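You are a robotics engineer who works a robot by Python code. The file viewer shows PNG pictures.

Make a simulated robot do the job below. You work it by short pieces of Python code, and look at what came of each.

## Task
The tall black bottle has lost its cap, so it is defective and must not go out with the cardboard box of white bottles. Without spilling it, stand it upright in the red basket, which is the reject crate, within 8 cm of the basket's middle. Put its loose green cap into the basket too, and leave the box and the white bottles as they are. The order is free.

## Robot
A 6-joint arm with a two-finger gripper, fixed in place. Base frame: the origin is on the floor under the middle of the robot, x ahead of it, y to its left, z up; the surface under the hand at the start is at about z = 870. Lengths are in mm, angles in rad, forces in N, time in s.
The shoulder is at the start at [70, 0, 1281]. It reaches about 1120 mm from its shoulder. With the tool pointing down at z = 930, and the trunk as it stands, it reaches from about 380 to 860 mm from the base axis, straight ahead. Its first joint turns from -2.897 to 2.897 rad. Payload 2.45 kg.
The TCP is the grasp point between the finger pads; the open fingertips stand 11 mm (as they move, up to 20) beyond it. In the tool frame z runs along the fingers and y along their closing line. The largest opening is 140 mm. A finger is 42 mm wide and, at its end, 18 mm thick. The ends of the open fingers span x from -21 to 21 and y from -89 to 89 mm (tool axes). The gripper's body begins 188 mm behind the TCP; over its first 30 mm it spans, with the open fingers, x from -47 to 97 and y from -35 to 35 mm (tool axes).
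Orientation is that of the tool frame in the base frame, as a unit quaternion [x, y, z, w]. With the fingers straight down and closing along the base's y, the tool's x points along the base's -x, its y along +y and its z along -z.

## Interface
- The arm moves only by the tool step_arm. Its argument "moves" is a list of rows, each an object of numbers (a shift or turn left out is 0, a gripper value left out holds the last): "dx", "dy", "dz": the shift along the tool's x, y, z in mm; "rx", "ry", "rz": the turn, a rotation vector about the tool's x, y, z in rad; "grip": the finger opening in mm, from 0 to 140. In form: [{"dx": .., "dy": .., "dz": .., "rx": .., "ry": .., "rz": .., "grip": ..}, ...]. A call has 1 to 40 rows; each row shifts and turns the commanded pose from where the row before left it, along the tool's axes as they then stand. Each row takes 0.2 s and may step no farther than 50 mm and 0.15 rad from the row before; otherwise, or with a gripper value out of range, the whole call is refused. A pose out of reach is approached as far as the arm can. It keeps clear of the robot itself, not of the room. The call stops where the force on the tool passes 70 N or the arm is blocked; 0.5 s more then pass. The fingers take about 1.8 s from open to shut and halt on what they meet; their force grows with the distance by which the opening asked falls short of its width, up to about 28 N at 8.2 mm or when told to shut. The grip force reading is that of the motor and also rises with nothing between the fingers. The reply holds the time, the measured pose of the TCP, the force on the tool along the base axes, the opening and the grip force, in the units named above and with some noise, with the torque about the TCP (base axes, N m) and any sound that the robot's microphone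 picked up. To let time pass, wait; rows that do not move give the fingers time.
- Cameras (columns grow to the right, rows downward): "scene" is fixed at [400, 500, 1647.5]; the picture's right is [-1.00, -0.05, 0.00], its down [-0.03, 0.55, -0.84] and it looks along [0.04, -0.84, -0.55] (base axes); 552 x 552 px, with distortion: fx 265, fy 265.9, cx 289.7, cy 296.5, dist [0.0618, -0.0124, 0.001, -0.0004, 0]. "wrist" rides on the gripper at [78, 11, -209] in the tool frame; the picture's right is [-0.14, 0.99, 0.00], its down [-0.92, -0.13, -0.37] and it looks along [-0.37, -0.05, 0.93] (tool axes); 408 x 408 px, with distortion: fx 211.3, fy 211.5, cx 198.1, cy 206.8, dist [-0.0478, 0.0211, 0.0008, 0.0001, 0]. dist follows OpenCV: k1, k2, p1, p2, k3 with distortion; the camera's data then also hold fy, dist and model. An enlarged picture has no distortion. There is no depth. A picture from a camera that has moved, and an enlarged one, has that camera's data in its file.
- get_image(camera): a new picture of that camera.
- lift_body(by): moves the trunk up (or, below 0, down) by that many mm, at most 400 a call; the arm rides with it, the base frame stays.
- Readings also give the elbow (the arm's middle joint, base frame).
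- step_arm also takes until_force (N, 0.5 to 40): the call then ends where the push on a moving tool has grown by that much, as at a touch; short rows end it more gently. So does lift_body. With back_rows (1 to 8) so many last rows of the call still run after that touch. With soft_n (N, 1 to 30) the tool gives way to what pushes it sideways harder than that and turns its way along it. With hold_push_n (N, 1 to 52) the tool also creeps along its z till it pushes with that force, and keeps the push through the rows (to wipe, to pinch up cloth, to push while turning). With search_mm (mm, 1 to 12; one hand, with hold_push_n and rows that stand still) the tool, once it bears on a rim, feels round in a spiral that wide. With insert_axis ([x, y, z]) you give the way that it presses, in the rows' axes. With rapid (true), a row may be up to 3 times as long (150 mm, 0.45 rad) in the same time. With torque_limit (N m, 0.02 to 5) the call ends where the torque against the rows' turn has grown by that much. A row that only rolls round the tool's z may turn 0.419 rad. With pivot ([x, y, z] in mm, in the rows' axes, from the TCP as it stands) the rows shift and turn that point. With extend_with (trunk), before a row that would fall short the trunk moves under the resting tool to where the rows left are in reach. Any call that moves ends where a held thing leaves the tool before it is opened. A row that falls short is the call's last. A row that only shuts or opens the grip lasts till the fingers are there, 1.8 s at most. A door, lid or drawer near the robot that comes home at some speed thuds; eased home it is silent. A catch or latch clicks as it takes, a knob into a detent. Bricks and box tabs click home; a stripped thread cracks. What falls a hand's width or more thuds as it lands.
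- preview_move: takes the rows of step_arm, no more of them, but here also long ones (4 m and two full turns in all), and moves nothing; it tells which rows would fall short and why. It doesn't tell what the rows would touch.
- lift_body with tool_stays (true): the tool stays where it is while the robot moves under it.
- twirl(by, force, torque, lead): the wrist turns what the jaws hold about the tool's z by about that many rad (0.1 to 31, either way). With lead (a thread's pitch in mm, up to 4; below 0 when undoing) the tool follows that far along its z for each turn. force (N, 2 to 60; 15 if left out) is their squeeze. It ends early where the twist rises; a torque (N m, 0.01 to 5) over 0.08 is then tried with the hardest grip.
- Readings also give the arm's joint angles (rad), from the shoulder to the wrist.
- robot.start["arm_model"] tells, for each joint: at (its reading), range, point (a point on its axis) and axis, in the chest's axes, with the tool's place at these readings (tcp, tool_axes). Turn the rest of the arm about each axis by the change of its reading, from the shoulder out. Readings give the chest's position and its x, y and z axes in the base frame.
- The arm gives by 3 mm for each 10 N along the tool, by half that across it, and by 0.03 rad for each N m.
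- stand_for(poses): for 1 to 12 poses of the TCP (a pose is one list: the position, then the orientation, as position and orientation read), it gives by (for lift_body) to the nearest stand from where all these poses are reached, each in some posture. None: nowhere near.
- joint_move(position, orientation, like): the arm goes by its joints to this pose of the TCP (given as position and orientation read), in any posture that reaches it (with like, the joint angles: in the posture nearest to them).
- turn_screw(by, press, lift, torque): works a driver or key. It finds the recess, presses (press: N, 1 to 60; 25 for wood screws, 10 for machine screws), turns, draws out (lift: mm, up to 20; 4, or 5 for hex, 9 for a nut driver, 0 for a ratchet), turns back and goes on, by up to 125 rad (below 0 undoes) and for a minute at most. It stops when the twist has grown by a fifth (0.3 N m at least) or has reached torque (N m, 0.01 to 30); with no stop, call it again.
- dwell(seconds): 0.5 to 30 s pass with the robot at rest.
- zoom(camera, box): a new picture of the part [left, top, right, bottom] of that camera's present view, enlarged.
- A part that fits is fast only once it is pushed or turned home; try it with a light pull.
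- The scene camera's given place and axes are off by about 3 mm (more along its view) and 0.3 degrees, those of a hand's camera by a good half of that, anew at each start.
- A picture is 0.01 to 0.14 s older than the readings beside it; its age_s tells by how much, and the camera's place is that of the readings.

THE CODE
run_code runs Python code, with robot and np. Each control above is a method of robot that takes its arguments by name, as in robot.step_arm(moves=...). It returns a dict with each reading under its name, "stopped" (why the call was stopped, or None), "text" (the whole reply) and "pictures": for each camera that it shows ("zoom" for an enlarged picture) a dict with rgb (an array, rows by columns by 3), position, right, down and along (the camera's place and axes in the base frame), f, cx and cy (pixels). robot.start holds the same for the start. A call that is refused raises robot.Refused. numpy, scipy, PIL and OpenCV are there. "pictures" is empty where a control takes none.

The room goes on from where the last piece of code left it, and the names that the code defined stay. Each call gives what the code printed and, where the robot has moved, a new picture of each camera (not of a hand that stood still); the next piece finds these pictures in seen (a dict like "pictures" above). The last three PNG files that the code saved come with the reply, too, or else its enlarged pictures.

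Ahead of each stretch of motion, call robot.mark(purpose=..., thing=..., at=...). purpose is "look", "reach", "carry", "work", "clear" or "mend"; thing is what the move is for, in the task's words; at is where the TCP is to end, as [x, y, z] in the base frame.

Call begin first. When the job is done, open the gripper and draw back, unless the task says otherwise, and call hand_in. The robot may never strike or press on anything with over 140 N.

Request:
begin()

```text
The code runs in /workdir/runs/start0.
clock: 0.0
position: [284.1, -543.9, 1398.9]
orientation: [0.0, 1.0, 0.0, 0.0]
force: [-0.6, -0.1, -0.2]
torque: [-0.02, -0.03, 0.01]
opening: 140.0
grasp_force: 0.2
joint angles: [1.196, 0.417, 0.0, 1.07, 0.0, 1.655, -1.196]
elbow: [144.1, -188.0, 1646.4]
trunk travel left (down, up): [-91.0, 139.0]
chest position: [40.0, -0.5, 1281.0]
chest axes: [[1.0, 0.0004, 0.0], [-0.0004, 1.0, 0.0], [0.0, 0.0, 1.0]]
at 0 s; pictures: scene, wrist
```

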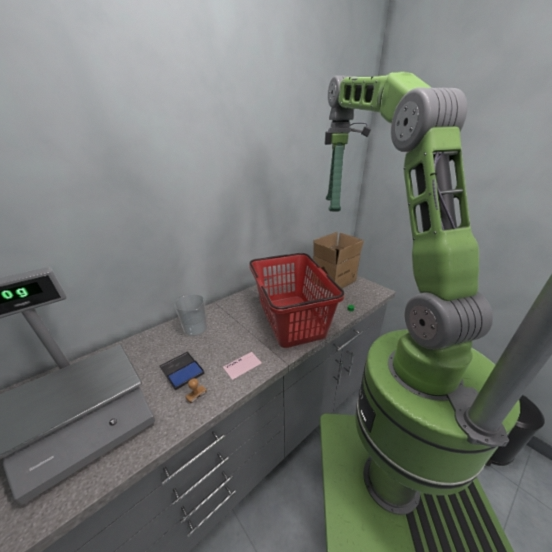

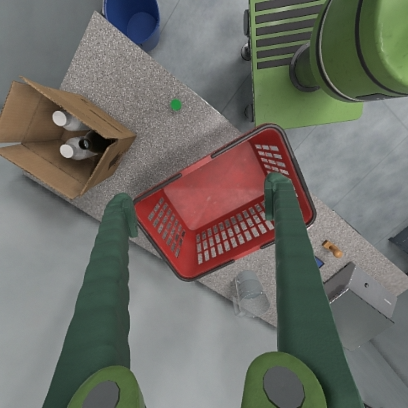

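```python
import json
print({k:v for k,v in robot.start.items() if k not in('pictures','text')})
for k,p in robot.start['pictures'].items():
    print(k,{a:b for a,b in p.items() if a!='rgb'})
z1=robot.zoom(camera='wrist',box=[0,60,150,210])
z2=robot.zoom(camera='scene',box=[290,215,400,325])
z3=robot.zoom(camera='scene',box=[230,215,400,385])
```

```text
{'stopped': None, 'clock': 0.0, 'position': [284.1, -543.9, 1398.9], 'orientation': [0.0, 1.0, 0.0, 0.0], 'force': [-0.6, -0.1, -0.2], 'torque': [-0.02, -0.03, 0.01], 'opening': 140.0, 'grasp_force': 0.2, 'joint angles': [1.196, 0.417, 0.0, 1.07, 0.0, 1.655, -1.196], 'elbow': [144.1, -188.0, 1646.4], 'trunk travel left (down, up)': [-91.0, 139.0], 'chest position': [40.0, -0.5, 1281.0], 'chest axes': [[1.0, 0.0004, 0.0], [-0.0004, 1.0, 0.0], [0.0, 0.0, 1.0]], 'arm_model': {'at': [1.19555, 0.41783, 0.0, 1.06936, 0.0, 1.65422, -1.1959], 'range': [[-2.86234, 2.86234], [-1.46608, 2.05949], [0.0, 0.0], [0.03491, 2.56563], [-2.86234, 2.86234], [-2.00713, 2.00713], [-3.00197, 3.00197]], 'point': [[30.0, 0.0, -175.0], [30.0, 0.0, 0.0], [48.6, -47.1, 114.1], [105.3, -191.1, 364.0], [148.9, -301.9, 414.1], [244.3, -544.1, 435.9], [244.3, -544.1, 365.9]], 'axis': [[0.0, 0.0, -1.0], [0.9304, 0.3665, 0.0], [0.0, 0.0, 0.0], [0.9304, 0.3665, 0.0], [0.3652, -0.9272, 0.0834], [0.9304, 0.3665, -0.0001], [0.0, -0.0001, -1.0]], 'slides': [False, False, False, False, False, False, False], 'tcp': [244.3, -544.1, 115.9], 'tool_axes': [[-1.0, -0.0003, 0.0], [-0.0003, 1.0, -0.0001], [0.0, -0.0001, -1.0]]}}
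scene {'position': array([ 400. ,  500. , 1647.5]), 'right': array([-0.999 , -0.0457,  0.    ]), 'down': array([-0.025 ,  0.5461, -0.8374]), 'along': array([ 0.0383, -0.8365, -0.5466]), 'f': 265.0, 'cx': 289.7, 'cy': 296.5, 'fy': 265.9, 'dist': array([ 0.0618, -0.0124,  0.001 , -0.0004,  0.    ]), 'model': 'radial', 'age_s': 0.13}
wrist {'position': array([ 205.2, -532.8, 1607.1]), 'right': array([ 1.358e-01,  9.907e-01, -9.000e-04]), 'down': array([ 0.9215, -0.1259,  0.3675]), 'along': array([ 0.3639, -0.0507, -0.9301]), 'f': 211.3, 'cx': 198.1, 'cy': 206.8, 'fy': 211.5, 'dist': array([-0.0478,  0.0211,  0.0008,  0.0001,  0.    ]), 'model': 'radial', 'age_s': 0.126}
at 0 s; pictures: 002_zoom.png, 003_zoom.png, 004_zoom.png
```

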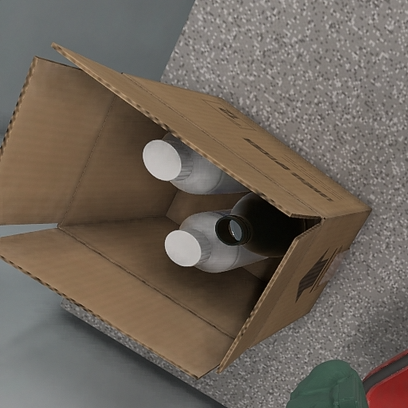

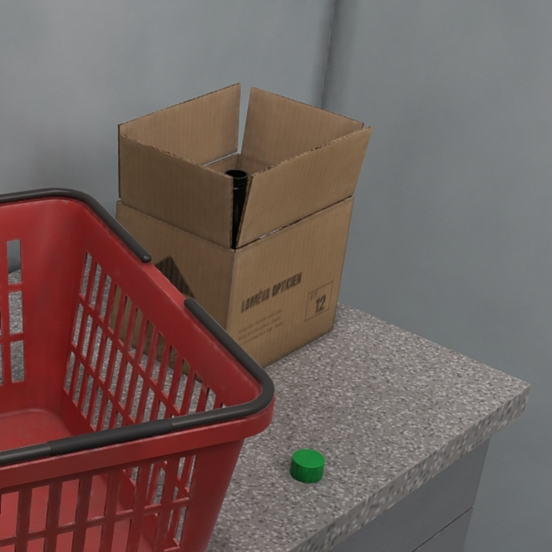

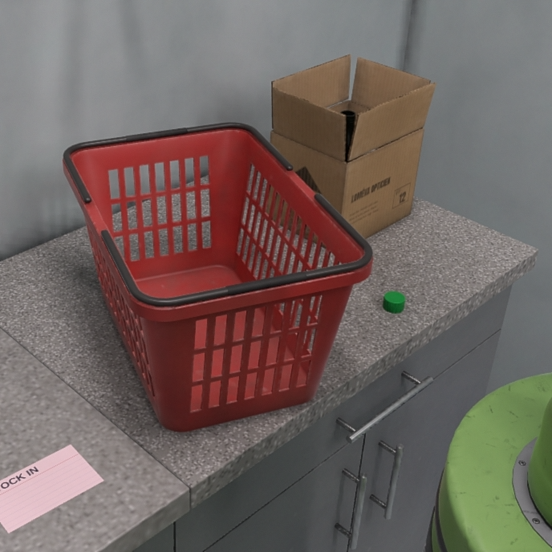

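```python
import cv2
from PIL import Image
from scipy.spatial.transform import Rotation as Rot
def P(z): return z['pictures']['zoom']
for z in (z1,z2,z3): print({a:b for a,b in P(z).items() if a!='rgb'},P(z)['rgb'].shape)
def ray(p,u,v):
    fy=p.get('fy',p['f'])
    if 'dist' in p and p['dist'] is not None:
        K=np.array([[p['f'],0,p['cx']],[0,fy,p['cy']],[0,0,1.]])
        x,y=cv2.undistortPoints(np.array([[[u,v]]],float),K,np.array(p['dist'],float))[0,0]
    else:
        x=(u-p['cx'])/p['f'];y=(v-p['cy'])/fy
    d=x*np.array(p['right'])+y*np.array(p['down'])+np.array(p['along'])
    return np.array(p['position'],float),d/np.linalg.norm(d)
def proj(p,X):
    d=np.array(X,float)-p['position']
    c=np.array([d@p['right'],d@p['down'],d@p['along']])
    fy=p.get('fy',p['f'])
    K=np.array([[p['f'],0,p['cx']],[0,fy,p['cy']],[0,0,1.]])
    dist=np.array(p['dist'],float) if p.get('dist') is not None else np.zeros(5)
    return cv2.projectPoints(c[None],np.zeros(3),np.zeros(3),K,dist)[0][0,0]
def tri(*obs):
    A=np.zeros((3,3));b=np.zeros(3);rs=[]
    for p,u,v in obs:
        o,d=ray(p,u,v);M=np.eye(3)-np.outer(d,d);A+=M;b+=M@o;rs.append((o,M))
    X=np.linalg.solve(A,b)
    return X.round(1),[round(float(np.linalg.norm(M@(X-o))),1) for o,M in rs]
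def onz(p,u,v,z):
    o,d=ray(p,u,v);return (o+d*(z-o[2])/d[2]).round(1)
z4=robot.zoom(camera='wrist',box=[45,105,115,175])
z5=robot.zoom(camera='wrist',box=[120,80,330,290])
z6=robot.zoom(camera='scene',box=[305,222,375,292])
print('mouth',tri((P(z1),231,229),(P(z2),236,174)))
```

```text
{'position': array([ 205.2, -532.8, 1607.1]), 'right': array([ 1.358e-01,  9.907e-01, -9.000e-04]), 'down': array([ 0.9215, -0.1259,  0.3675]), 'along': array([ 0.3639, -0.0507, -0.9301]), 'f': 554.2, 'cx': 534.4, 'cy': 397.5, 'age_s': 0.126} (408, 408, 3)
{'position': array([ 400. ,  500. , 1647.5]), 'right': array([-0.999 , -0.0457,  0.    ]), 'down': array([-0.025 ,  0.5461, -0.8374]), 'along': array([ 0.0383, -0.8365, -0.5466]), 'f': 1340.0, 'cx': -0.9, 'cy': 408.5, 'age_s': 0.13} (552, 552, 3)
{'position': array([ 400. ,  500. , 1647.5]), 'right': array([-0.999 , -0.0457,  0.    ]), 'down': array([-0.025 ,  0.5461, -0.8374]), 'along': array([ 0.0383, -0.8365, -0.5466]), 'f': 866.8, 'cx': 194.5, 'cy': 265.1, 'age_s': 0.13} (552, 552, 3)
mouth (array([ 211.7, -808.6, 1090.3]), [1.9, 1.9])
at 0 s; pictures: 005_zoom.png, 006_zoom.png, 007_zoom.png
```

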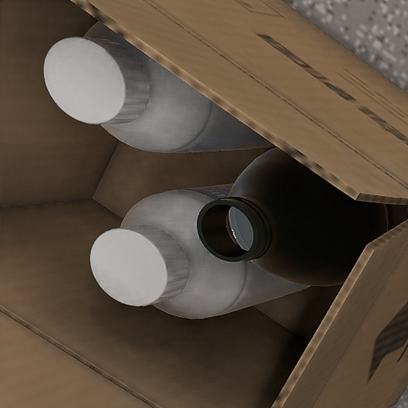

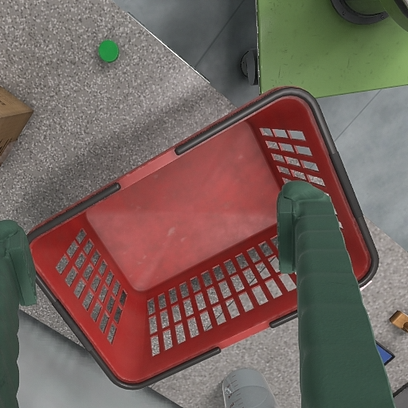

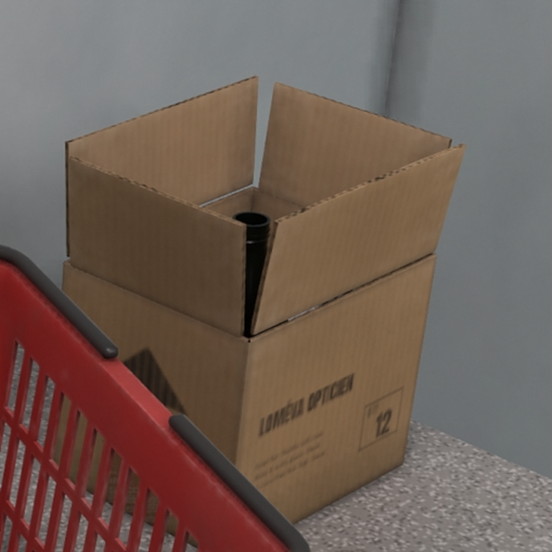

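```python
print('mouth',tri((P(z4),226,230),(P(z6),251,218)))
# flap corners
pairs={'flapA(near,right) near tip':((z1,291,215),(z6,276,221)),
'flapA far tip':((z1,53,44),(z6,466,145)),
'flapB(near,left) near tip':((z1,296,237),(z6,244,224)),
'flapB far tip':((z1,219,372),(z6,70,157)),
'flapC tip1':((z1,197,378),(z6,66,141)),
'flapD tip1':((z1,36,57),(z6,451,139)),
'corner near top':((z1,323,220),(z6,249,339)),
'corner far top':((z1,58,226),(z6,255,187)),
}
for k,v in pairs.items(): print(k,tri(*[(P(a),b,c) for a,b,c in v]))
z7=robot.zoom(camera='wrist',box=[155,85,195,125])
z8=robot.zoom(camera='scene',box=[331,287,371,327])
z9=robot.zoom(camera='scene',box=[240,240,355,355])
```

```text
mouth (array([ 212.1, -810.8, 1090.3]), [1.1, 1.1])
flapA(near,right) near tip (array([ 206.5, -739.4, 1119. ]), [1.0, 1.0])
flapA far tip (array([  61.5, -883.7, 1115.7]), [0.6, 0.6])
flapB(near,left) near tip (array([ 225.2, -742.3, 1115.2]), [1.7, 1.7])
flapB far tip (array([ 332.5, -849.1, 1115.6]), [0.5, 0.5])
flapC tip1 (array([ 334.7, -869.4, 1119. ]), [0.6, 0.6])
flapD tip1 (array([  67.3, -902.9, 1112.5]), [1.0, 1.0])
corner near top (array([ 215. , -745.4, 1033.8]), [0.6, 0.6])
corner far top (array([  184.2, -1009.4,  1031.3]), [0.0, 0.0])
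at 0 s; pictures: 008_zoom.png, 009_zoom.png, 010_zoom.png
```

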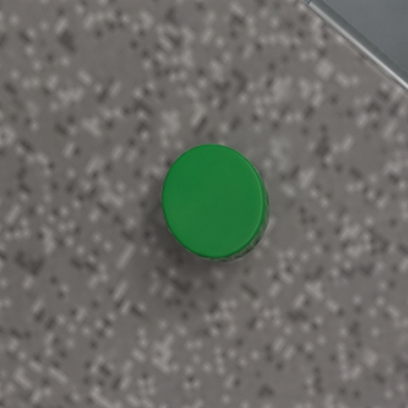

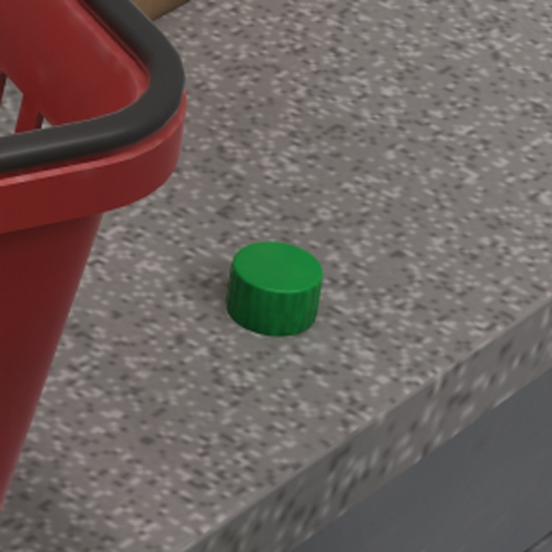

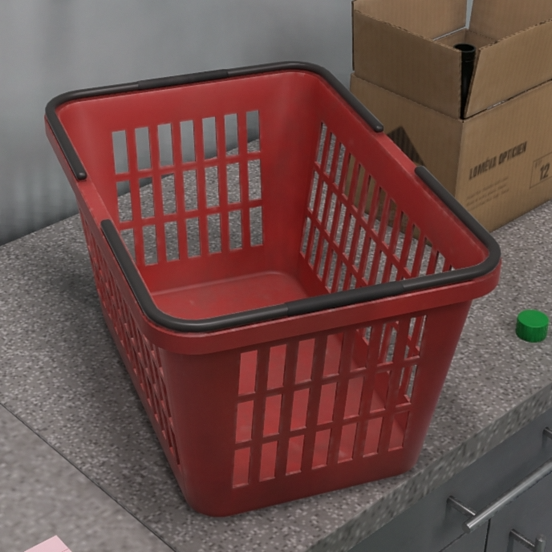

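```python
capT,_=tri((P(z7),213,201),(P(z8),276,267));print('cap top',capT,_)
print('cap edges',[onz(P(z7),u,v,capT[2]) for u,v in[(163,201),(263,201),(211,144),(215,258)]])
print('cap edges scene',[onz(P(z8),u,v,capT[2]) for u,v in[(231,267),(322,267),(276,242),(276,292)]])
for z in (865,868,870,872,875): print(z,proj(P(z8),[capT[0],capT[1]+17,z]))
# basket handle ends
print(tri((P(z5),177,151),(P(z9),420,171)),tri((P(z5),119,186),(P(z9),380,129)),tri((P(z5),219,350),(P(z9),82,177)),tri((P(z5),272,324),(P(z9),106,224)))
print('floor corners',[onz(P(z5),u,v,875) for u,v in[(84,210),(248,117),(136,296)]])
print('rim corners',[onz(P(z5),u,v,1060) for u,v in[(20,240),(302,80),(122,398),(385,275)]])
print('mouth edges',[onz(P(z4),u,v,1090.3) for u,v in[(197,226),(254,235),(222,198),(230,262)]])
print('mouth edges',[onz(P(z6),u,v,1090.3) for u,v in[(232,218),(270,218)]])
for z in (1000,1020,1040,1060):
    print(z,'white',onz(P(z4),85,80,z),onz(P(z4),129,267,z),np.linalg.norm(onz(P(z4),122,228,z)-onz(P(z4),136,306,z)))
print('box bottom',onz(P(z1),372,210,870),onz(P(z6),402,463,870))
print('box top',onz(P(z6),436,254,1033),onz(P(z6),64,262,1033))
print('far flaps', onz(P(z6),258,76,1117),onz(P(z6),275,83,1114))
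```

```text
cap top [ 141.8 -595.2  882.3] [2.8, 2.8]
cap edges [array([ 136.9, -610.3,  882.3]), array([ 141.2, -579.2,  882.3]), array([ 123.2, -592.5,  882.3]), array([ 155.1, -596.9,  882.3])]
cap edges scene [array([ 160.7, -594.6,  882.3]), array([ 128. , -596.1,  882.3]), array([ 142.2, -611.2,  882.3]), array([ 146.8, -579.8,  882.3])]
865 [284.64858982 334.11960785]
868 [285.71431505 327.35874531]
870 [286.4262729  322.84215037]
872 [287.13941367 318.31805107]
875 [288.21134927 311.5177905 ]
(array([ 282.4, -511.3, 1098.3]), [1.4, 1.4]) (array([ 315.3, -590. , 1099.8]), [0.7, 0.7]) (array([ 583.1, -481.5, 1101.1]), [0.4, 0.4]) (array([ 549.8, -401.1, 1100.9]), [1.9, 1.9])
floor corners [array([ 399.6, -688.4,  875. ]), array([ 273.4, -372.7,  875. ]), array([ 594.8, -618.3,  875. ])]
rim corners [array([ 382.4, -750.4, 1060. ]), array([ 220.9, -343.7, 1060. ]), array([ 689.5, -650.3, 1060. ]), array([ 511.8, -219.4, 1060. ])]
mouth edges [array([ 207.8, -822.1, 1090.3]), array([ 214.6, -799.4, 1090.3]), array([ 198.4, -807.8, 1090.3]), array([ 223.9, -813.2, 1090.3])]
mouth edges [array([ 225.6, -810.7, 1090.3]), array([ 200.5, -811.9, 1090.3])]
1000 white [ 137.  -902.4 1000. ] [ 222.6 -913.3 1000. ] 38.14773912042495
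1020 white [ 139.2 -890.2 1020. ] [ 222.1 -900.8 1020. ] 36.814806803784826
1040 white [ 141.5 -878.1 1040. ] [ 221.5 -888.3 1040. ] 35.61684994493478
1060 white [ 143.7 -865.9 1060. ] [ 220.9 -875.7 1060. ] 34.38211744497421
box bottom [ 213.8 -741.5  870. ] [  73.6 -876.2  870. ]
box top [  69.8 -888.1 1033. ] [ 332.6 -862.5 1033. ]
far flaps [  190.1 -1011.6  1117. ] [  178.  -1005.6  1114. ]
at 0 s; pictures: none, as the robot has not moved
```

```python
def Rtool(yaw,tilt=0):
    # yaw about base z from the start attitude; tilt>0 points the fingers toward tool -x
    return Rot.from_euler('z',yaw,degrees=True)*Rot.from_quat([0,1,0,0])*Rot.from_euler('y',-tilt,degrees=True)
print(Rtool(-45.4,20).as_matrix().round(3))
for t in (0,10,15,18,20,25):
    q=list(Rtool(-45.4,t).as_quat())
    r=robot.stand_for(poses=[[212,-810,1072]+q,[212,-810,1350]+q,[433,-496,1350]+q,[433,-496,1075]+q])
    print(t,r['text'])
za=robot.zoom(camera='scene',box=[285,115,385,215])
zb=robot.zoom(camera='wrist',box=[30,170,268,408])
```

```text
[[-0.66   0.712  0.24 ]
 [ 0.669  0.702 -0.244]
 [-0.342  0.    -0.94 ]]
0 by: None
10 by: None
15 by: None
18 by: None
20 by: None
25 by: 100.0
at 0 s; pictures: scene, wrist, 017_zoom.png, 018_zoom.png
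```

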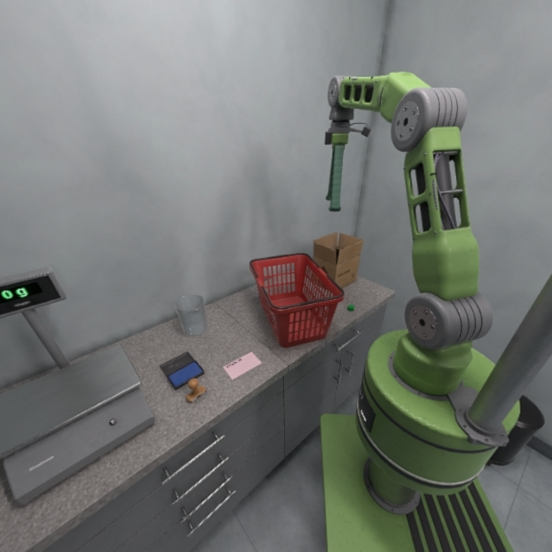

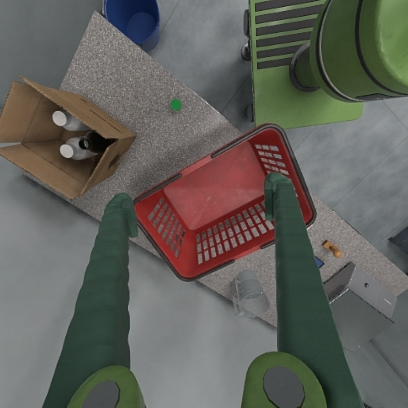

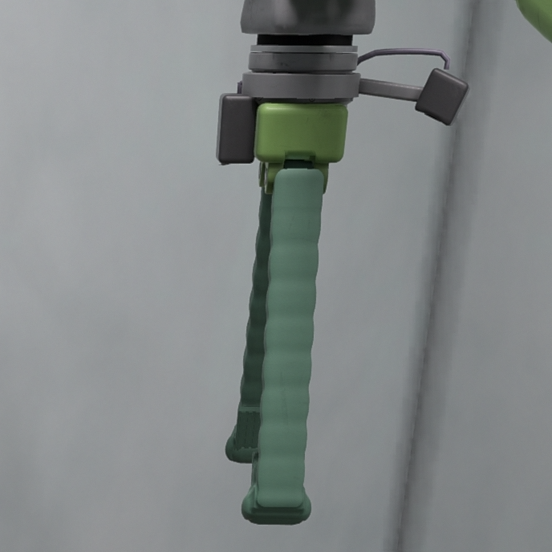

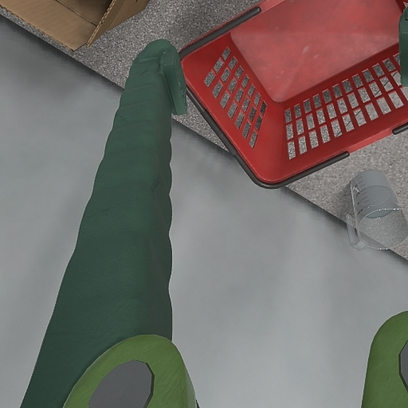

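```python
for yaw in (-45.4,-52,-60):
  for t in (15,18,20,22,25,28):
    q=list(Rtool(yaw,t).as_quat())
    out=[]
    for ps in ([[212,-810,1072]],[[212,-810,1335]],[[212,-810,1350]],[[433,-496,1345],[433,-496,1075]],[[212,-810,1072],[212,-810,1340],[433,-496,1335],[433,-496,1075]]):
        out.append(robot.stand_for(poses=[p+q for p in ps])['by'])
    print(yaw,t,out)
# bottle body size from the picture
for z in (960,980,1000,1020):
    print(z,proj(P(z4),[211,-810.5,z]),proj(P(z4),[211+30,-810.5,z]),proj(P(z4),[211-30,-810.5,z]))
zc=robot.zoom(camera='wrist',box=[70,118,118,166])
im=P(zc)['rgb'].astype(float)/255
Image.fromarray((np.clip(im*3,0,1)**0.7*255).astype(np.uint8)).resize((816,816),Image.BICUBIC).save('b1.png')
zd=robot.zoom(camera='scene',box=[322,240,352,270])
im=P(zd)['rgb'].astype(float)/255
Image.fromarray((np.clip(im*3,0,1)**0.7*255).astype(np.uint8)).save('b2.png')
```

```text
-45.4 15 [0.0, None, None, 0.0, None]
-45.4 18 [0.0, None, None, 0.0, None]
-45.4 20 [0.0, None, None, 0.0, None]
-45.4 22 [0.0, None, None, 0.0, None]
-45.4 25 [0.0, 100.0, 100.0, 0.0, 100.0]
-45.4 28 [0.0, 100.0, 100.0, 0.0, 100.0]
-52 15 [0.0, None, None, 0.0, None]
-52 18 [0.0, None, None, 0.0, None]
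-52 20 [0.0, None, None, 0.0, None]
-52 22 [0.0, 100.0, None, 0.0, 100.0]
-52 25 [0.0, 100.0, 100.0, 0.0, 100.0]
-52 28 [0.0, 100.0, 100.0, 0.0, 100.0]
-60 15 [0.0, None, None, 0.0, None]
-60 18 [0.0, None, None, 0.0, None]
-60 20 [0.0, None, None, 0.0, None]
-60 22 [0.0, 100.0, 100.0, 0.0, 100.0]
-60 25 [0.0, 100.0, 100.0, 0.0, 100.0]
-60 28 [0.0, 100.0, 100.0, 0.0, 100.0]
960 [353.32996569 208.09341914] [369.97503652 266.25958016] [336.08630467 147.83548611]
980 [337.14372364 210.84893807] [354.58558109 270.73851315] [319.0547966  148.73753978]
1000 [319.9207439 213.7809495] [338.22860685 275.49903192] [300.91151558 149.69847719]
1020 [301.5581256 216.9069711] [320.80991231 280.5685528 ] [281.54392816 150.72425854]
at 0 s; pictures: scene, wrist, b1.png, b2.png
```

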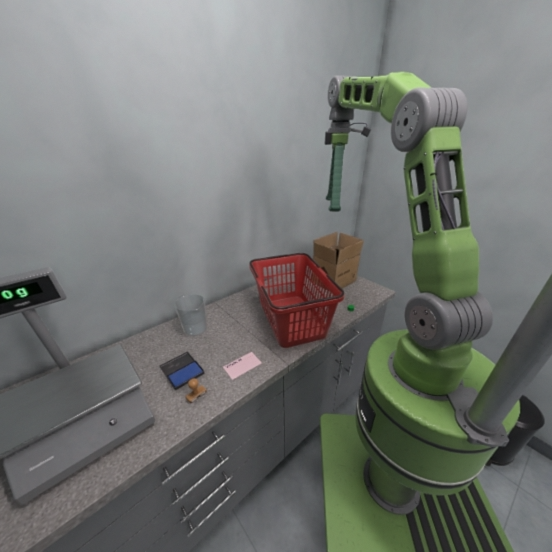

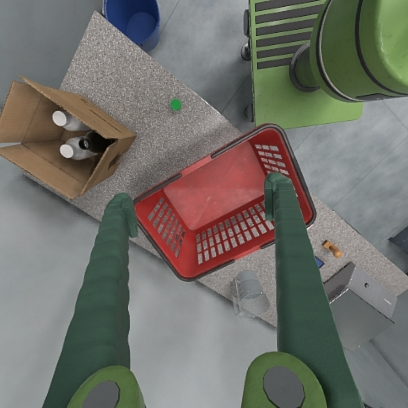

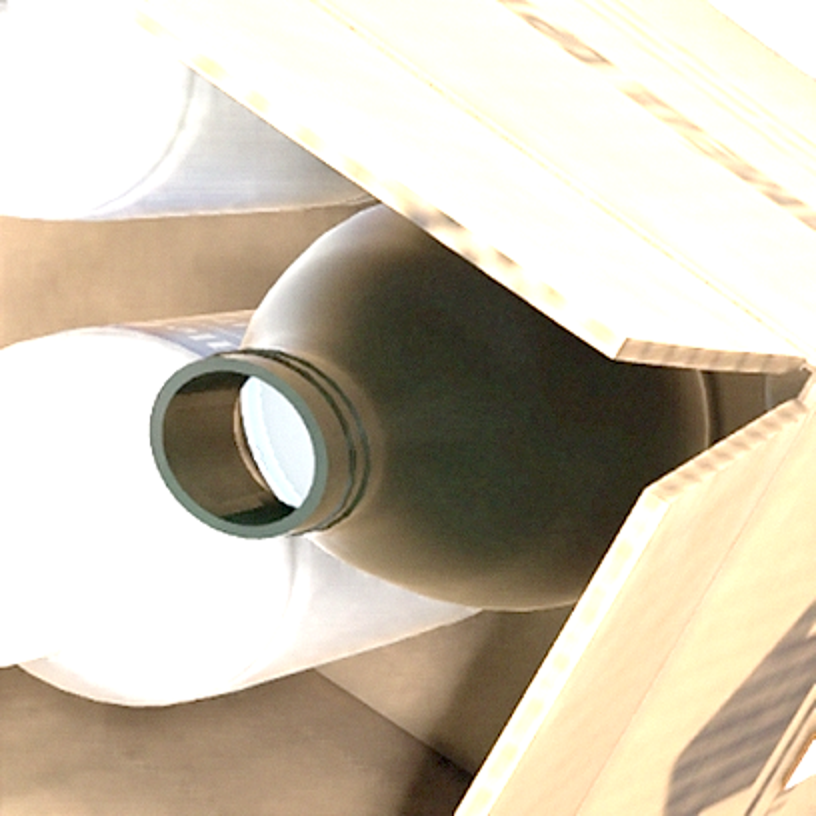

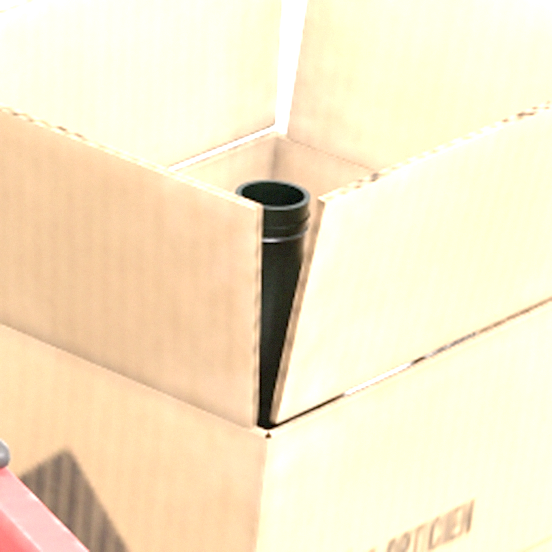

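```python
from scipy.spatial.transform import Slerp
S={'p':np.array(robot.start['position'],float),'R':Rot.from_quat(robot.start['orientation']),'g':140.}
def curve(pts,blend):
    pts=[np.array(p,float) for p in pts];out=[pts[0]]
    if np.isscalar(blend): blend=[blend]*len(pts)
    for i in range(1,len(pts)-1):
        a,b,c=pts[i-1],pts[i],pts[i+1]
        la,lc=np.linalg.norm(b-a),np.linalg.norm(c-b)
        ra=min(blend[i-1],la*(0.5 if i>1 else 1));rc=min(blend[i-1],lc*(0.5 if i<len(pts)-2 else 1))
        p0=b+(a-b)/la*ra;p2=b+(c-b)/lc*rc
        for t in np.linspace(0,1,25): out.append((1-t)**2*p0+2*t*(1-t)*b+t*t*p2)
    out.append(pts[-1]);out=np.array(out)
    s=np.r_[0,np.cumsum(np.linalg.norm(np.diff(out,axis=0),axis=1))]
    return out,s
def plan(wps,R=None,g=None,vmax=45,acc=14,blend=60,rspan=(0,1),gspan=(0,1)):
    pts,s=curve([S['p']]+list(wps),blend);L=s[-1]
    R=S['R'] if R is None else R
    sl=Slerp([0,1],Rot.concatenate([S['R'],R]))
    n=1
    while True:
        v=np.array([min(vmax,acc*(i+.7),acc*(n-i-.3)) for i in range(n)])
        if v.sum()>=L:
            f=np.cumsum(v)/v.sum()
            fr=np.clip((f-rspan[0])/(rspan[1]-rspan[0]),0,1)
            if np.max(np.diff(np.r_[0,fr]))*(S['R'].inv()*R).magnitude()<0.14: break
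        n+=1
    rows=[];p0=S['p'];R0=S['R'];poses=[]
    for fi,ri in zip(f,fr):
        p=np.array([np.interp(fi*L,s,pts[:,k]) for k in range(3)]);Ri=sl(ri)
        d=R0.inv().apply(p-p0);r=(R0.inv()*Ri).as_rotvec()
        row=dict(zip(('dx','dy','dz','rx','ry','rz'),map(float,np.r_[d,r])))
        if g is not None and fi>=gspan[0]: row['grip']=float(g)
        rows.append(row);p0,R0=p,Ri;poses.append((p,Ri))
    return rows,poses
def show(r):
    print({k:r.get(k) for k in('stopped','clock','position','orientation','force','torque','opening','grasp_force','joint angles','trunk travel left (down, up)')})
    if 'position' in r: print(' err',(np.array(r['position'])-S['p']).round(1),(Rot.from_quat(r['orientation'])*S['R'].inv()).as_rotvec().round(4))
def go(wps,R=None,g=None,kw={},**k):
    rows,poses=plan(wps,R,g,**k)
    r=robot.step_arm(moves=rows,**kw)
    S['p'],S['R']=poses[-1]
    show(r)
    if r['stopped']: print(r['text']);S['p']=np.array(r['position'],float)
    return r
Rc=Rtool(-47,0)
rows,poses=plan([[140,-595,1080],[140,-595,975]],Rc,60,blend=90,rspan=(0,.8))
print(len(rows),robot.preview_move(moves=rows)['text'])
robot.mark(purpose='reach',thing='loose green cap',at=[140,-595,891])
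r=go([[140,-595,1080],[140,-595,975]],Rc,60,blend=90,rspan=(0,.8))
```

```text
13 every row is in reach
{'stopped': None, 'clock': 3.1, 'position': [140.4, -594.3, 972.4], 'orientation': [0.399, 0.917, -0.002, -0.001], 'force': [-0.1, -0.6, -0.2], 'torque': [-0.01, 0.0, 0.02], 'opening': 60.4, 'grasp_force': 0.1, 'joint angles': [1.45, 0.761, 0.0, 1.662, -0.005, 0.716, -0.625], 'trunk travel left (down, up)': [-91.0, 139.0]}
 err [ 0.4  0.7 -2.6] [-0.0029  0.0034 -0.0005]
at 3 s; pictures: scene, wrist
```

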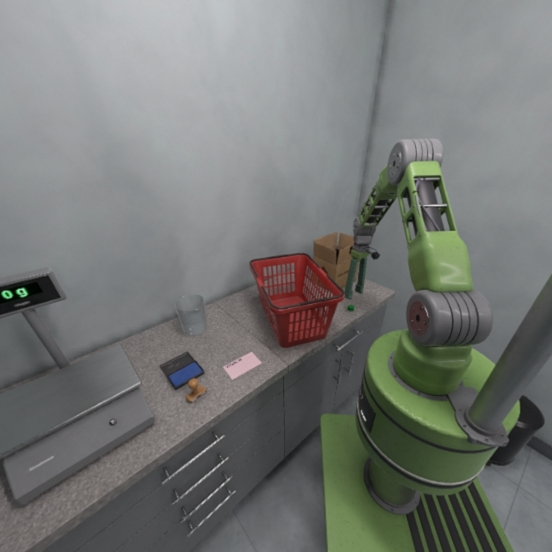

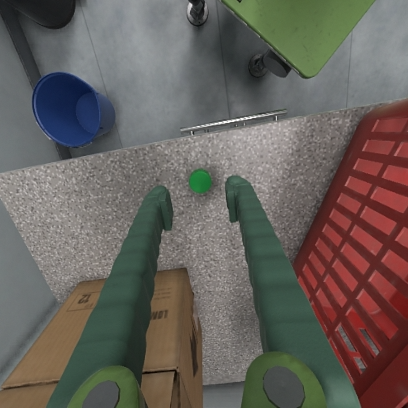

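```python
w1=seen['wrist']
ze=robot.zoom(camera='wrist',box=[150,140,250,240])
zf=robot.zoom(camera='scene',box=[310,225,400,315])
zg=robot.zoom(camera='wrist',box=[175,156,225,206])
print({a:b for a,b in P(zg).items() if a!='rgb'})
```

```text
{'position': array([  95. , -529.5, 1180. ]), 'right': array([ 0.8194,  0.5732, -0.005 ]), 'down': array([ 0.5343, -0.7606,  0.3688]), 'along': array([ 0.2076, -0.305 , -0.9295]), 'f': 1716.1, 'cx': 188.4, 'cy': 413.7, 'age_s': 0.115}
at 3 s; pictures: 116_zoom.png, 117_zoom.png, 118_zoom.png
```

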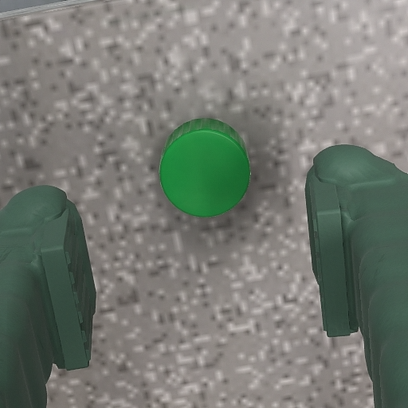

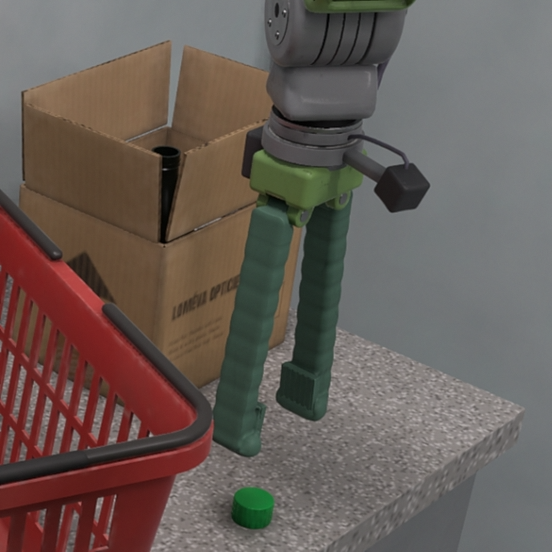

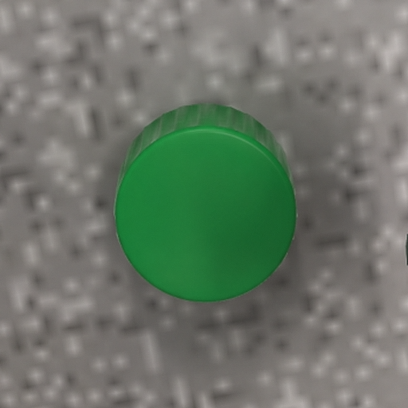

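```python
print(tri((P(zg),205.5,213.5),(P(z7),213,201),(P(z8),276,267)))
print(tri((P(zg),205.5,213.5),(P(z7),213,201)))
print(tri((P(zg),205.5,213.5),(P(z8),276,267)))
for z in (882,885,888,891): print(z,onz(P(zg),205.5,213.5,z),np.linalg.norm(onz(P(zg),115,213,z)-onz(P(zg),296,213,z)),np.linalg.norm(onz(P(z7),211,144,z)-onz(P(z7),215,258,z)))
print('box bottom corner',tri((w1,186,268),(P(z1),372,210)), tri((w1,81,282),(P(z6),402,463)))
Rm=Rot.from_quat(r['orientation']);pm=np.array(r['position'])
for z in (0,10,15,20):
    print(z,[proj(P(zf),pm+Rm.apply([x,y,z])).round() for x,y in((21,-30),(-21,-30),(21,40),(-21,40))])
```

```text
(array([ 141.9, -594.6,  882.6]), [0.7, 2.8, 2.8])
(array([ 140.2, -593.1,  890.4]), [1.0, 1.0])
(array([ 143.3, -594.6,  882.2]), [1.4, 1.4])
882 [ 142. -594.  882.] 32.31872522238462 32.20201857026977
885 [ 141.5 -593.4  885. ] 32.01562118716422 32.102959365142674
888 [ 141.1 -592.7  888. ] 31.597784732477702 31.99031103318628
891 [ 140.6 -592.1  891. ] 31.376583625372604 31.80581707801263
box bottom corner (array([ 214.2, -741.5,  868.7]), [0.5, 0.5]) (array([  70.2, -891.6,  861.5]), [0.3, 0.3])
0 [array([319., 403.]), array([276., 381.]), array([262., 435.]), array([219., 412.])]
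10 [array([317., 413.]), array([274., 392.]), array([261., 446.]), array([218., 423.])]
15 [array([317., 419.]), array([274., 397.]), array([260., 451.]), array([217., 428.])]
20 [array([316., 424.]), array([273., 403.]), array([259., 456.]), array([216., 434.])]
at 3 s; pictures: none, as the robot has not moved
```

```python
robot.mark(purpose='reach',thing='loose green cap',at=[141.3,-593.6,892])
rows,poses=plan([[141.2,-593.8,894.5]],vmax=30,acc=10)
rows+=[{'grip':24}]
r=robot.step_arm(moves=rows);S['p'],S['R']=poses[-1];show(r)
zh=robot.zoom(camera='scene',box=[326,277,376,327])
```

```text
{'stopped': None, 'clock': 6.2, 'position': [140.5, -594.8, 893.1], 'orientation': [0.399, 0.917, -0.001, -0.001], 'force': [0.2, 0.1, 1.0], 'torque': [-0.02, -0.01, 0.02], 'opening': 31.3, 'grasp_force': 22.0, 'joint angles': [1.449, 0.897, 0.0, 1.651, -0.007, 0.59, -0.623], 'trunk travel left (down, up)': [-91.0, 139.0]}
 err [-0.7 -1.  -1.4] [-0.001   0.0026 -0.0005]
at 6 s; pictures: scene, wrist, 120_zoom.png
```

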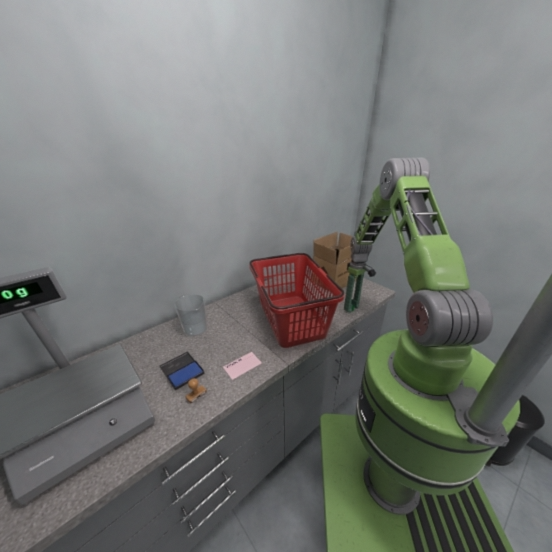

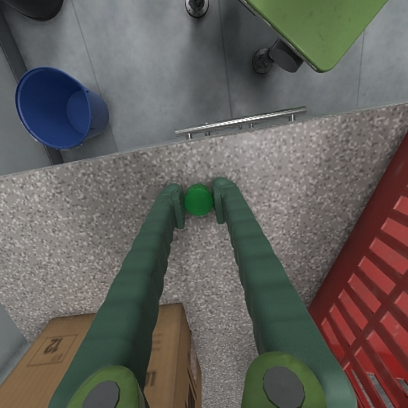

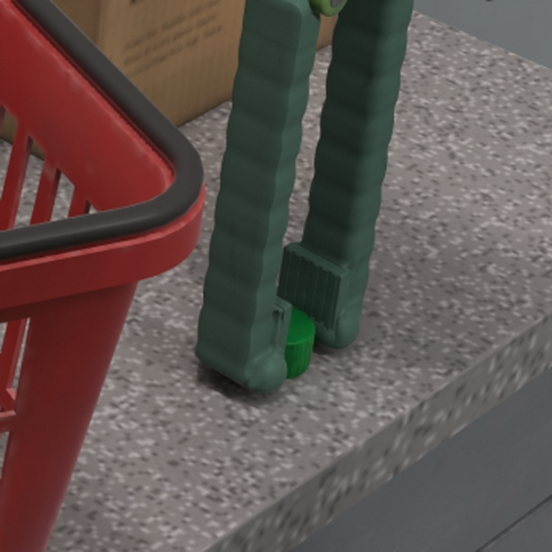

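```python
robot.mark(purpose='carry',thing='loose green cap',at=[467,-579,897])
wps=[[150,-594,1178],[467,-579,1178],[467,-579,912]]
rows,poses=plan(wps,blend=100)
print(len(rows),robot.preview_move(moves=rows)['text'])
r=go(wps,blend=100)
zi=robot.zoom(camera='wrist',box=[150,150,250,250])
```

```text
21 every row is in reach
{'stopped': None, 'clock': 10.7, 'position': [466.2, -578.8, 909.8], 'orientation': [0.398, 0.917, 0.001, 0.0], 'force': [0.4, -0.4, -0.2], 'torque': [0.02, 0.0, 0.01], 'opening': 31.3, 'grasp_force': 21.9, 'joint angles': [0.972, 1.066, 0.0, 1.208, 0.003, 0.869, -0.154], 'trunk travel left (down, up)': [-91.0, 139.0]}
 err [-0.8  0.2 -2.2] [ 0.0018 -0.0008  0.0013]
at 11 s; pictures: scene, wrist, 124_zoom.png
```

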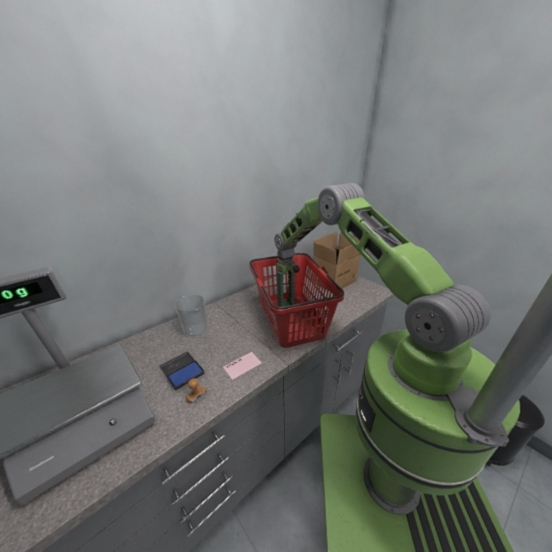

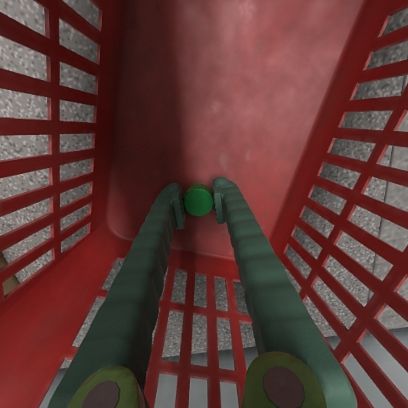

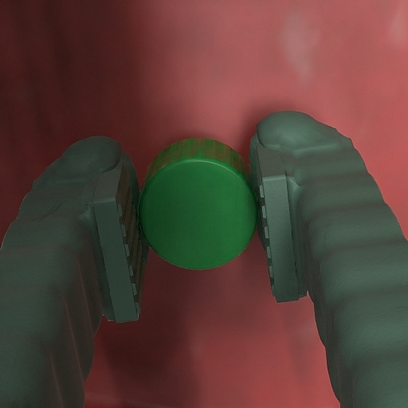

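```python
r=robot.step_arm(moves=[{'dz':4},{'dz':3},{'dz':2},{'dz':2},{'dz':2},{'dz':2},{'dz':2}],until_force=3)
S['p']=S['p']+[0,0,-17]
show(r);print(r['text'])
```

```text
{'stopped': "stopped in row 7: the force on the tool changed by as much as was asked; the commanded pose now lies on the row's line, as far along as the tool got", 'clock': 12.6, 'position': [465.6, -579.7, 897.5], 'orientation': [0.398, 0.917, 0.001, 0.0], 'force': [-0.2, -0.3, 1.2], 'torque': [-0.02, -0.02, 0.0], 'opening': 31.3, 'grasp_force': 21.8, 'joint angles': [0.972, 1.087, 0.0, 1.203, 0.003, 0.853, -0.154], 'trunk travel left (down, up)': [-91.0, 139.0]}
 err [-1.4 -0.7  2.5] [ 0.0018 -0.0008  0.0013]
clock: 12.6
position: [465.6, -579.7, 897.5]
orientation: [0.398, 0.917, 0.001, 0.0]
force: [-0.2, -0.3, 1.2]
torque: [-0.02, -0.02, 0.0]
opening: 31.3
grasp_force: 21.8
joint angles: [0.972, 1.087, 0.0, 1.203, 0.003, 0.853, -0.154]
elbow: [289.9, -320.1, 1442.3]
joints allow a turn about the tool's z of: [3.142, -2.793]
trunk travel left (down, up): [-91.0, 139.0]
chest position: [40.0, -0.4, 1281.0]
chest axes: [[1.0, 0.0, 0.0], [0.0, 1.0, 0.0], [0.0, 0.0, 1.0]]
stopped in row 7: the force on the tool changed by as much as was asked; the commanded pose now lies on the row's line, as far along as the tool got
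at 13 s; pictures: scene, wrist
```

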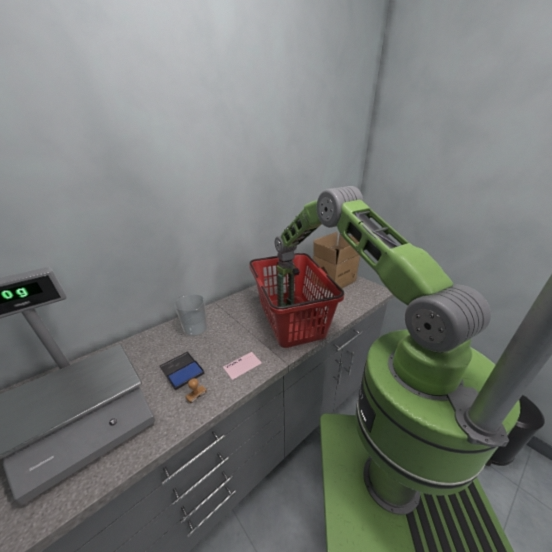

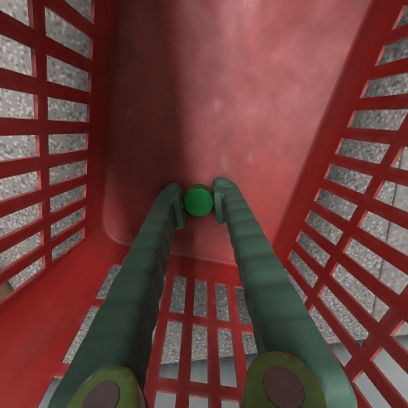

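```python
robot.mark(purpose='clear',thing='loose green cap',at=[466,-579,1028])
r=robot.step_arm(moves=[{'grip':43}]);show(r)
r=robot.lift_body(by=130)
S['p']=np.array(r['position'],float)+[0.5,0.3,1.5];show(r)
Rb=Rtool(-47,25)
G=np.array([211.5,-810,1078.])
pre=G+[-0.68*32,0.73*32,95]
wps=[[466,-579,1205],list(pre+[25,30,32]),list(pre)]
rows,poses=plan(wps,Rb,blend=[100,60],rspan=(0.1,0.9))
pv=robot.preview_move(moves=rows)['text'];print(len(rows),pv)
print(np.array([p for p,_ in poses]).round())
if 'every row' in pv and not r['stopped']:
    robot.mark(purpose='reach',thing='tall black bottle',at=list(G))
    r=go(wps,Rb,blend=[100,60],rspan=(0.1,0.9))
```

```text
{'stopped': None, 'clock': 13.6, 'position': [465.6, -579.8, 897.5], 'orientation': [0.398, 0.917, 0.001, 0.0], 'force': [-0.5, -0.9, -0.2], 'torque': [0.01, 0.03, 0.01], 'opening': 43.1, 'grasp_force': 0.0, 'joint angles': [0.972, 1.087, 0.0, 1.203, 0.003, 0.855, -0.152], 'trunk travel left (down, up)': [-91.0, 139.0]}
 err [-1.4 -0.8  2.5] [ 0.0018 -0.0008  0.0013]
{'stopped': None, 'clock': 15.7, 'position': [466.4, -577.8, 1026.0], 'orientation': [0.398, 0.917, 0.001, 0.001], 'force': [0.8, 0.7, 0.2], 'torque': [-0.04, -0.03, 0.04], 'opening': 43.1, 'grasp_force': 0.2, 'joint angles': [0.97, 1.089, 0.0, 1.203, 0.003, 0.852, -0.152], 'trunk travel left (down, up)': [-221.0, 9.0]}
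 err [-0.5 -0.3 -1.5] [ 0.001  -0.0026  0.0013]
14 every row is in reach
[[ 467. -578. 1037.]
 [ 467. -578. 1060.]
 [ 467. -578. 1098.]
 [ 463. -581. 1141.]
 [ 446. -593. 1180.]
 [ 415. -615. 1201.]
 [ 379. -641. 1205.]
 [ 343. -666. 1205.]
 [ 307. -692. 1205.]
 [ 271. -717. 1205.]
 [ 235. -743. 1202.]
 [ 209. -766. 1191.]
 [ 195. -781. 1179.]
 [ 190. -787. 1173.]]
{'stopped': None, 'clock': 19.0, 'position': [190.2, -788.5, 1171.8], 'orientation': [0.389, 0.896, -0.084, 0.198], 'force': [0.3, 0.4, -0.3], 'torque': [0.03, 0.03, 0.0], 'opening': 43.1, 'grasp_force': 0.0, 'joint angles': [1.532, 0.894, 0.0, 1.262, 0.445, 0.702, -1.014], 'trunk travel left (down, up)': [-221.0, 9.0]}
 err [ 0.5 -1.9 -1.2] [ 0.0045 -0.0006  0.0019]
at 19 s; pictures: scene, wrist
```

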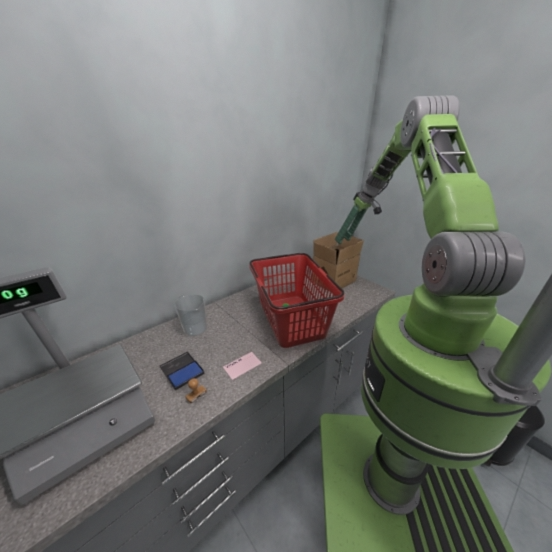

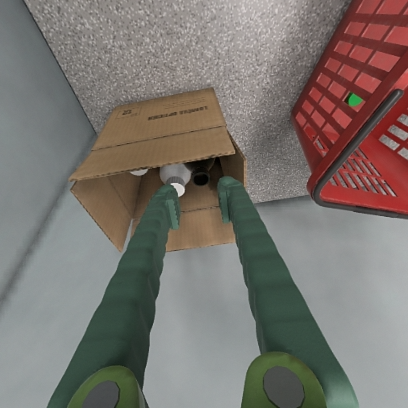

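```python
w2=seen['wrist']
zj=robot.zoom(camera='wrist',box=[150,130,260,240])
zk=robot.zoom(camera='wrist',box=[175,148,230,203])
zl=robot.zoom(camera='scene',box=[305,210,375,280])
Image.fromarray(P(zj)['rgb']).resize((816,816),Image.BICUBIC).save('c1.png')
im=P(zk)['rgb'].astype(float)/255
Image.fromarray((np.clip(im*2.5,0,1)**0.7*255).astype(np.uint8)).resize((816,816),Image.BICUBIC).save('c2.png')
Image.fromarray(P(zl)['rgb']).save('c3.png')
```

```text
at 19 s; pictures: c1.png, c2.png, c3.png
```

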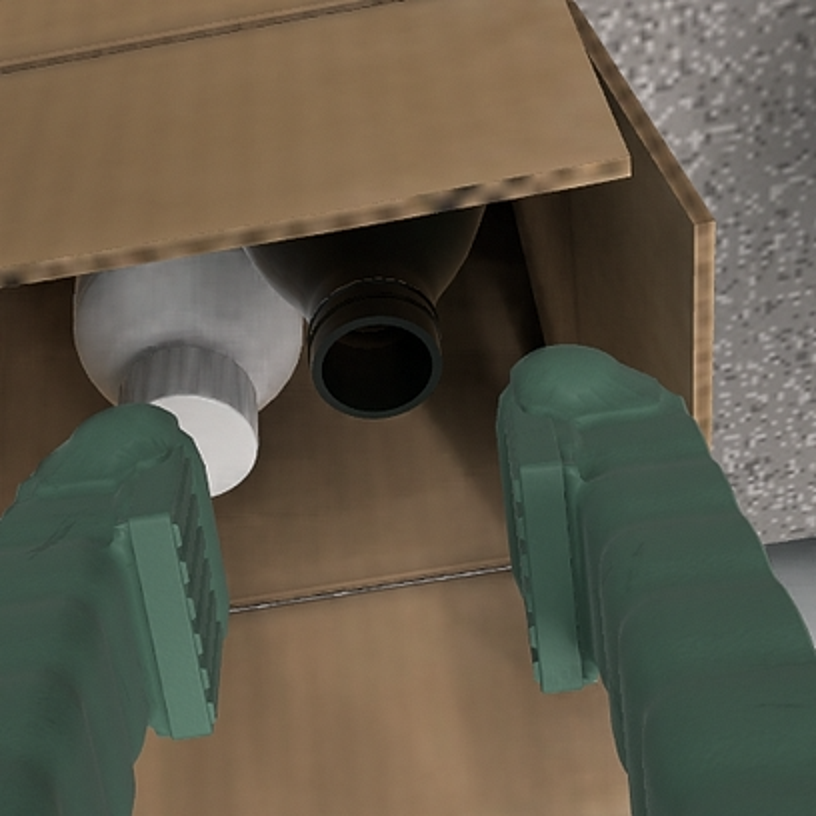

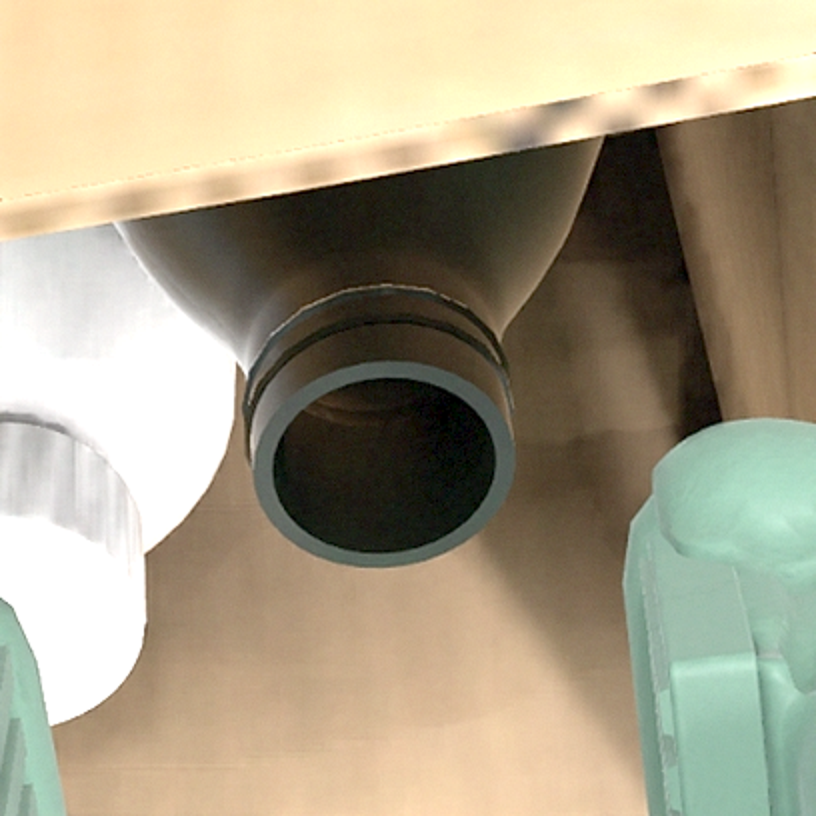

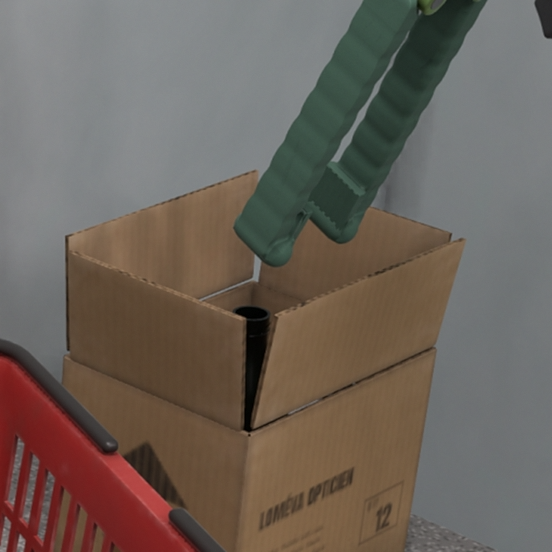

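```python
h=lambda u,v:((u+.5)/2-.5,(v+.5)/2-.5)
o1=(P(zk),*h(384,464));o2=(P(zc),*h(239,447));o3=(P(zd),273,194)
print(tri(o1,o2,o3),tri(o1,o2),tri(o1,o3))
M,_=tri(o1,o2,o3)
print('dia',np.linalg.norm(onz(P(zk),*h(252,468),M[2])-onz(P(zk),*h(516,458),M[2])))
fa=tri((P(zj),*h(630,167)),(P(z1),291,215),(P(z6),276,221));fb=tri((P(zj),*h(704,222)),(P(z1),296,237),(P(z6),244,224))
print(fa,fb)
wc=tri((P(zj),*h(188,447)),(P(z4),129,267));print('white',wc)
print('white2',tri((w2,139,170),(P(z4),85,80)))
# bottle profile from its silhouette: distance of ray to the axis
def prof(p,u,v):
    o,d=ray(p,u,v);t=((M[:2]-o[:2])@d[:2])/(d[:2]@d[:2]);X=o+t*d
    return round(X[2],1),round(np.linalg.norm(X[:2]-M[:2]),1)
print([prof(P(zk),*h(u,v)) for u,v in[(514,400),(504,332),(535,288),(570,228),(603,137),(243,410),(243,365),(200,325),(150,275),(115,225)]])
print([prof(P(zc),*h(u,v)) for u,v in[(310,540),(380,580),(450,603),(520,610),(570,605)]])
G=np.array([M[0],M[1],M[2]-13])
for nm,X in(('flapA',fa[0]),('flapB',fb[0]),('flapB far',[332.5,-849.1,1115.6]),('corner',[215,-745.4,1033.8]),('white',wc[0])):
    print(nm,Rb.inv().apply(np.array(X)-G).round(1))
rows,poses=plan([G,G+[0,0,1],G+[0,0,290]],blend=0.1)
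print(robot.preview_move(moves=rows)['text'])
```

```text
(array([ 212.8, -808.2, 1092.2]), [1.5, 1.8, 1.0]) (array([ 211.1, -805. , 1098.6]), [0.5, 0.5]) (array([ 213.8, -807.9, 1091.9]), [0.8, 0.8])
dia 25.563450471327236
(array([ 207.2, -738. , 1120.6]), [1.3, 1.7, 1.0]) (array([ 226. , -740.1, 1117.4]), [1.6, 2.7, 1.5])
white (array([ 221.9, -892.9, 1031.4]), [0.6, 0.6])
white2 (array([ 142.8, -870.7, 1052.4]), [0.2, 0.2])
[(np.float64(1087.5), np.float64(14.4)), (np.float64(1076.6), np.float64(14.5)), (np.float64(1070.8), np.float64(18.3)), (np.float64(1062.6), np.float64(22.9)), (np.float64(1049.1), np.float64(28.0)), (np.float64(1083.9), np.float64(12.0)), (np.float64(1076.7), np.float64(11.7)), (np.float64(1070.1), np.float64(15.8)), (np.float64(1061.9), np.float64(20.7)), (np.float64(1053.5), np.float64(24.2))]
[(np.float64(1084.2), np.float64(12.5)), (np.float64(1070.0), np.float64(20.3)), (np.float64(1053.0), np.float64(26.2)), (np.float64(1032.6), np.float64(30.1)), (np.float64(1015.2), np.float64(31.6))]
flapA [ 32.5  43.8 -60.8]
flapB [ 20.8  56.1 -51.9]
flapB far [-116.5   59.6   14.2]
corner [59.5 44.4 22.4]
white [-41.6 -51.1  72.1]
every row is in reach
at 19 s; pictures: scene, wrist
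```

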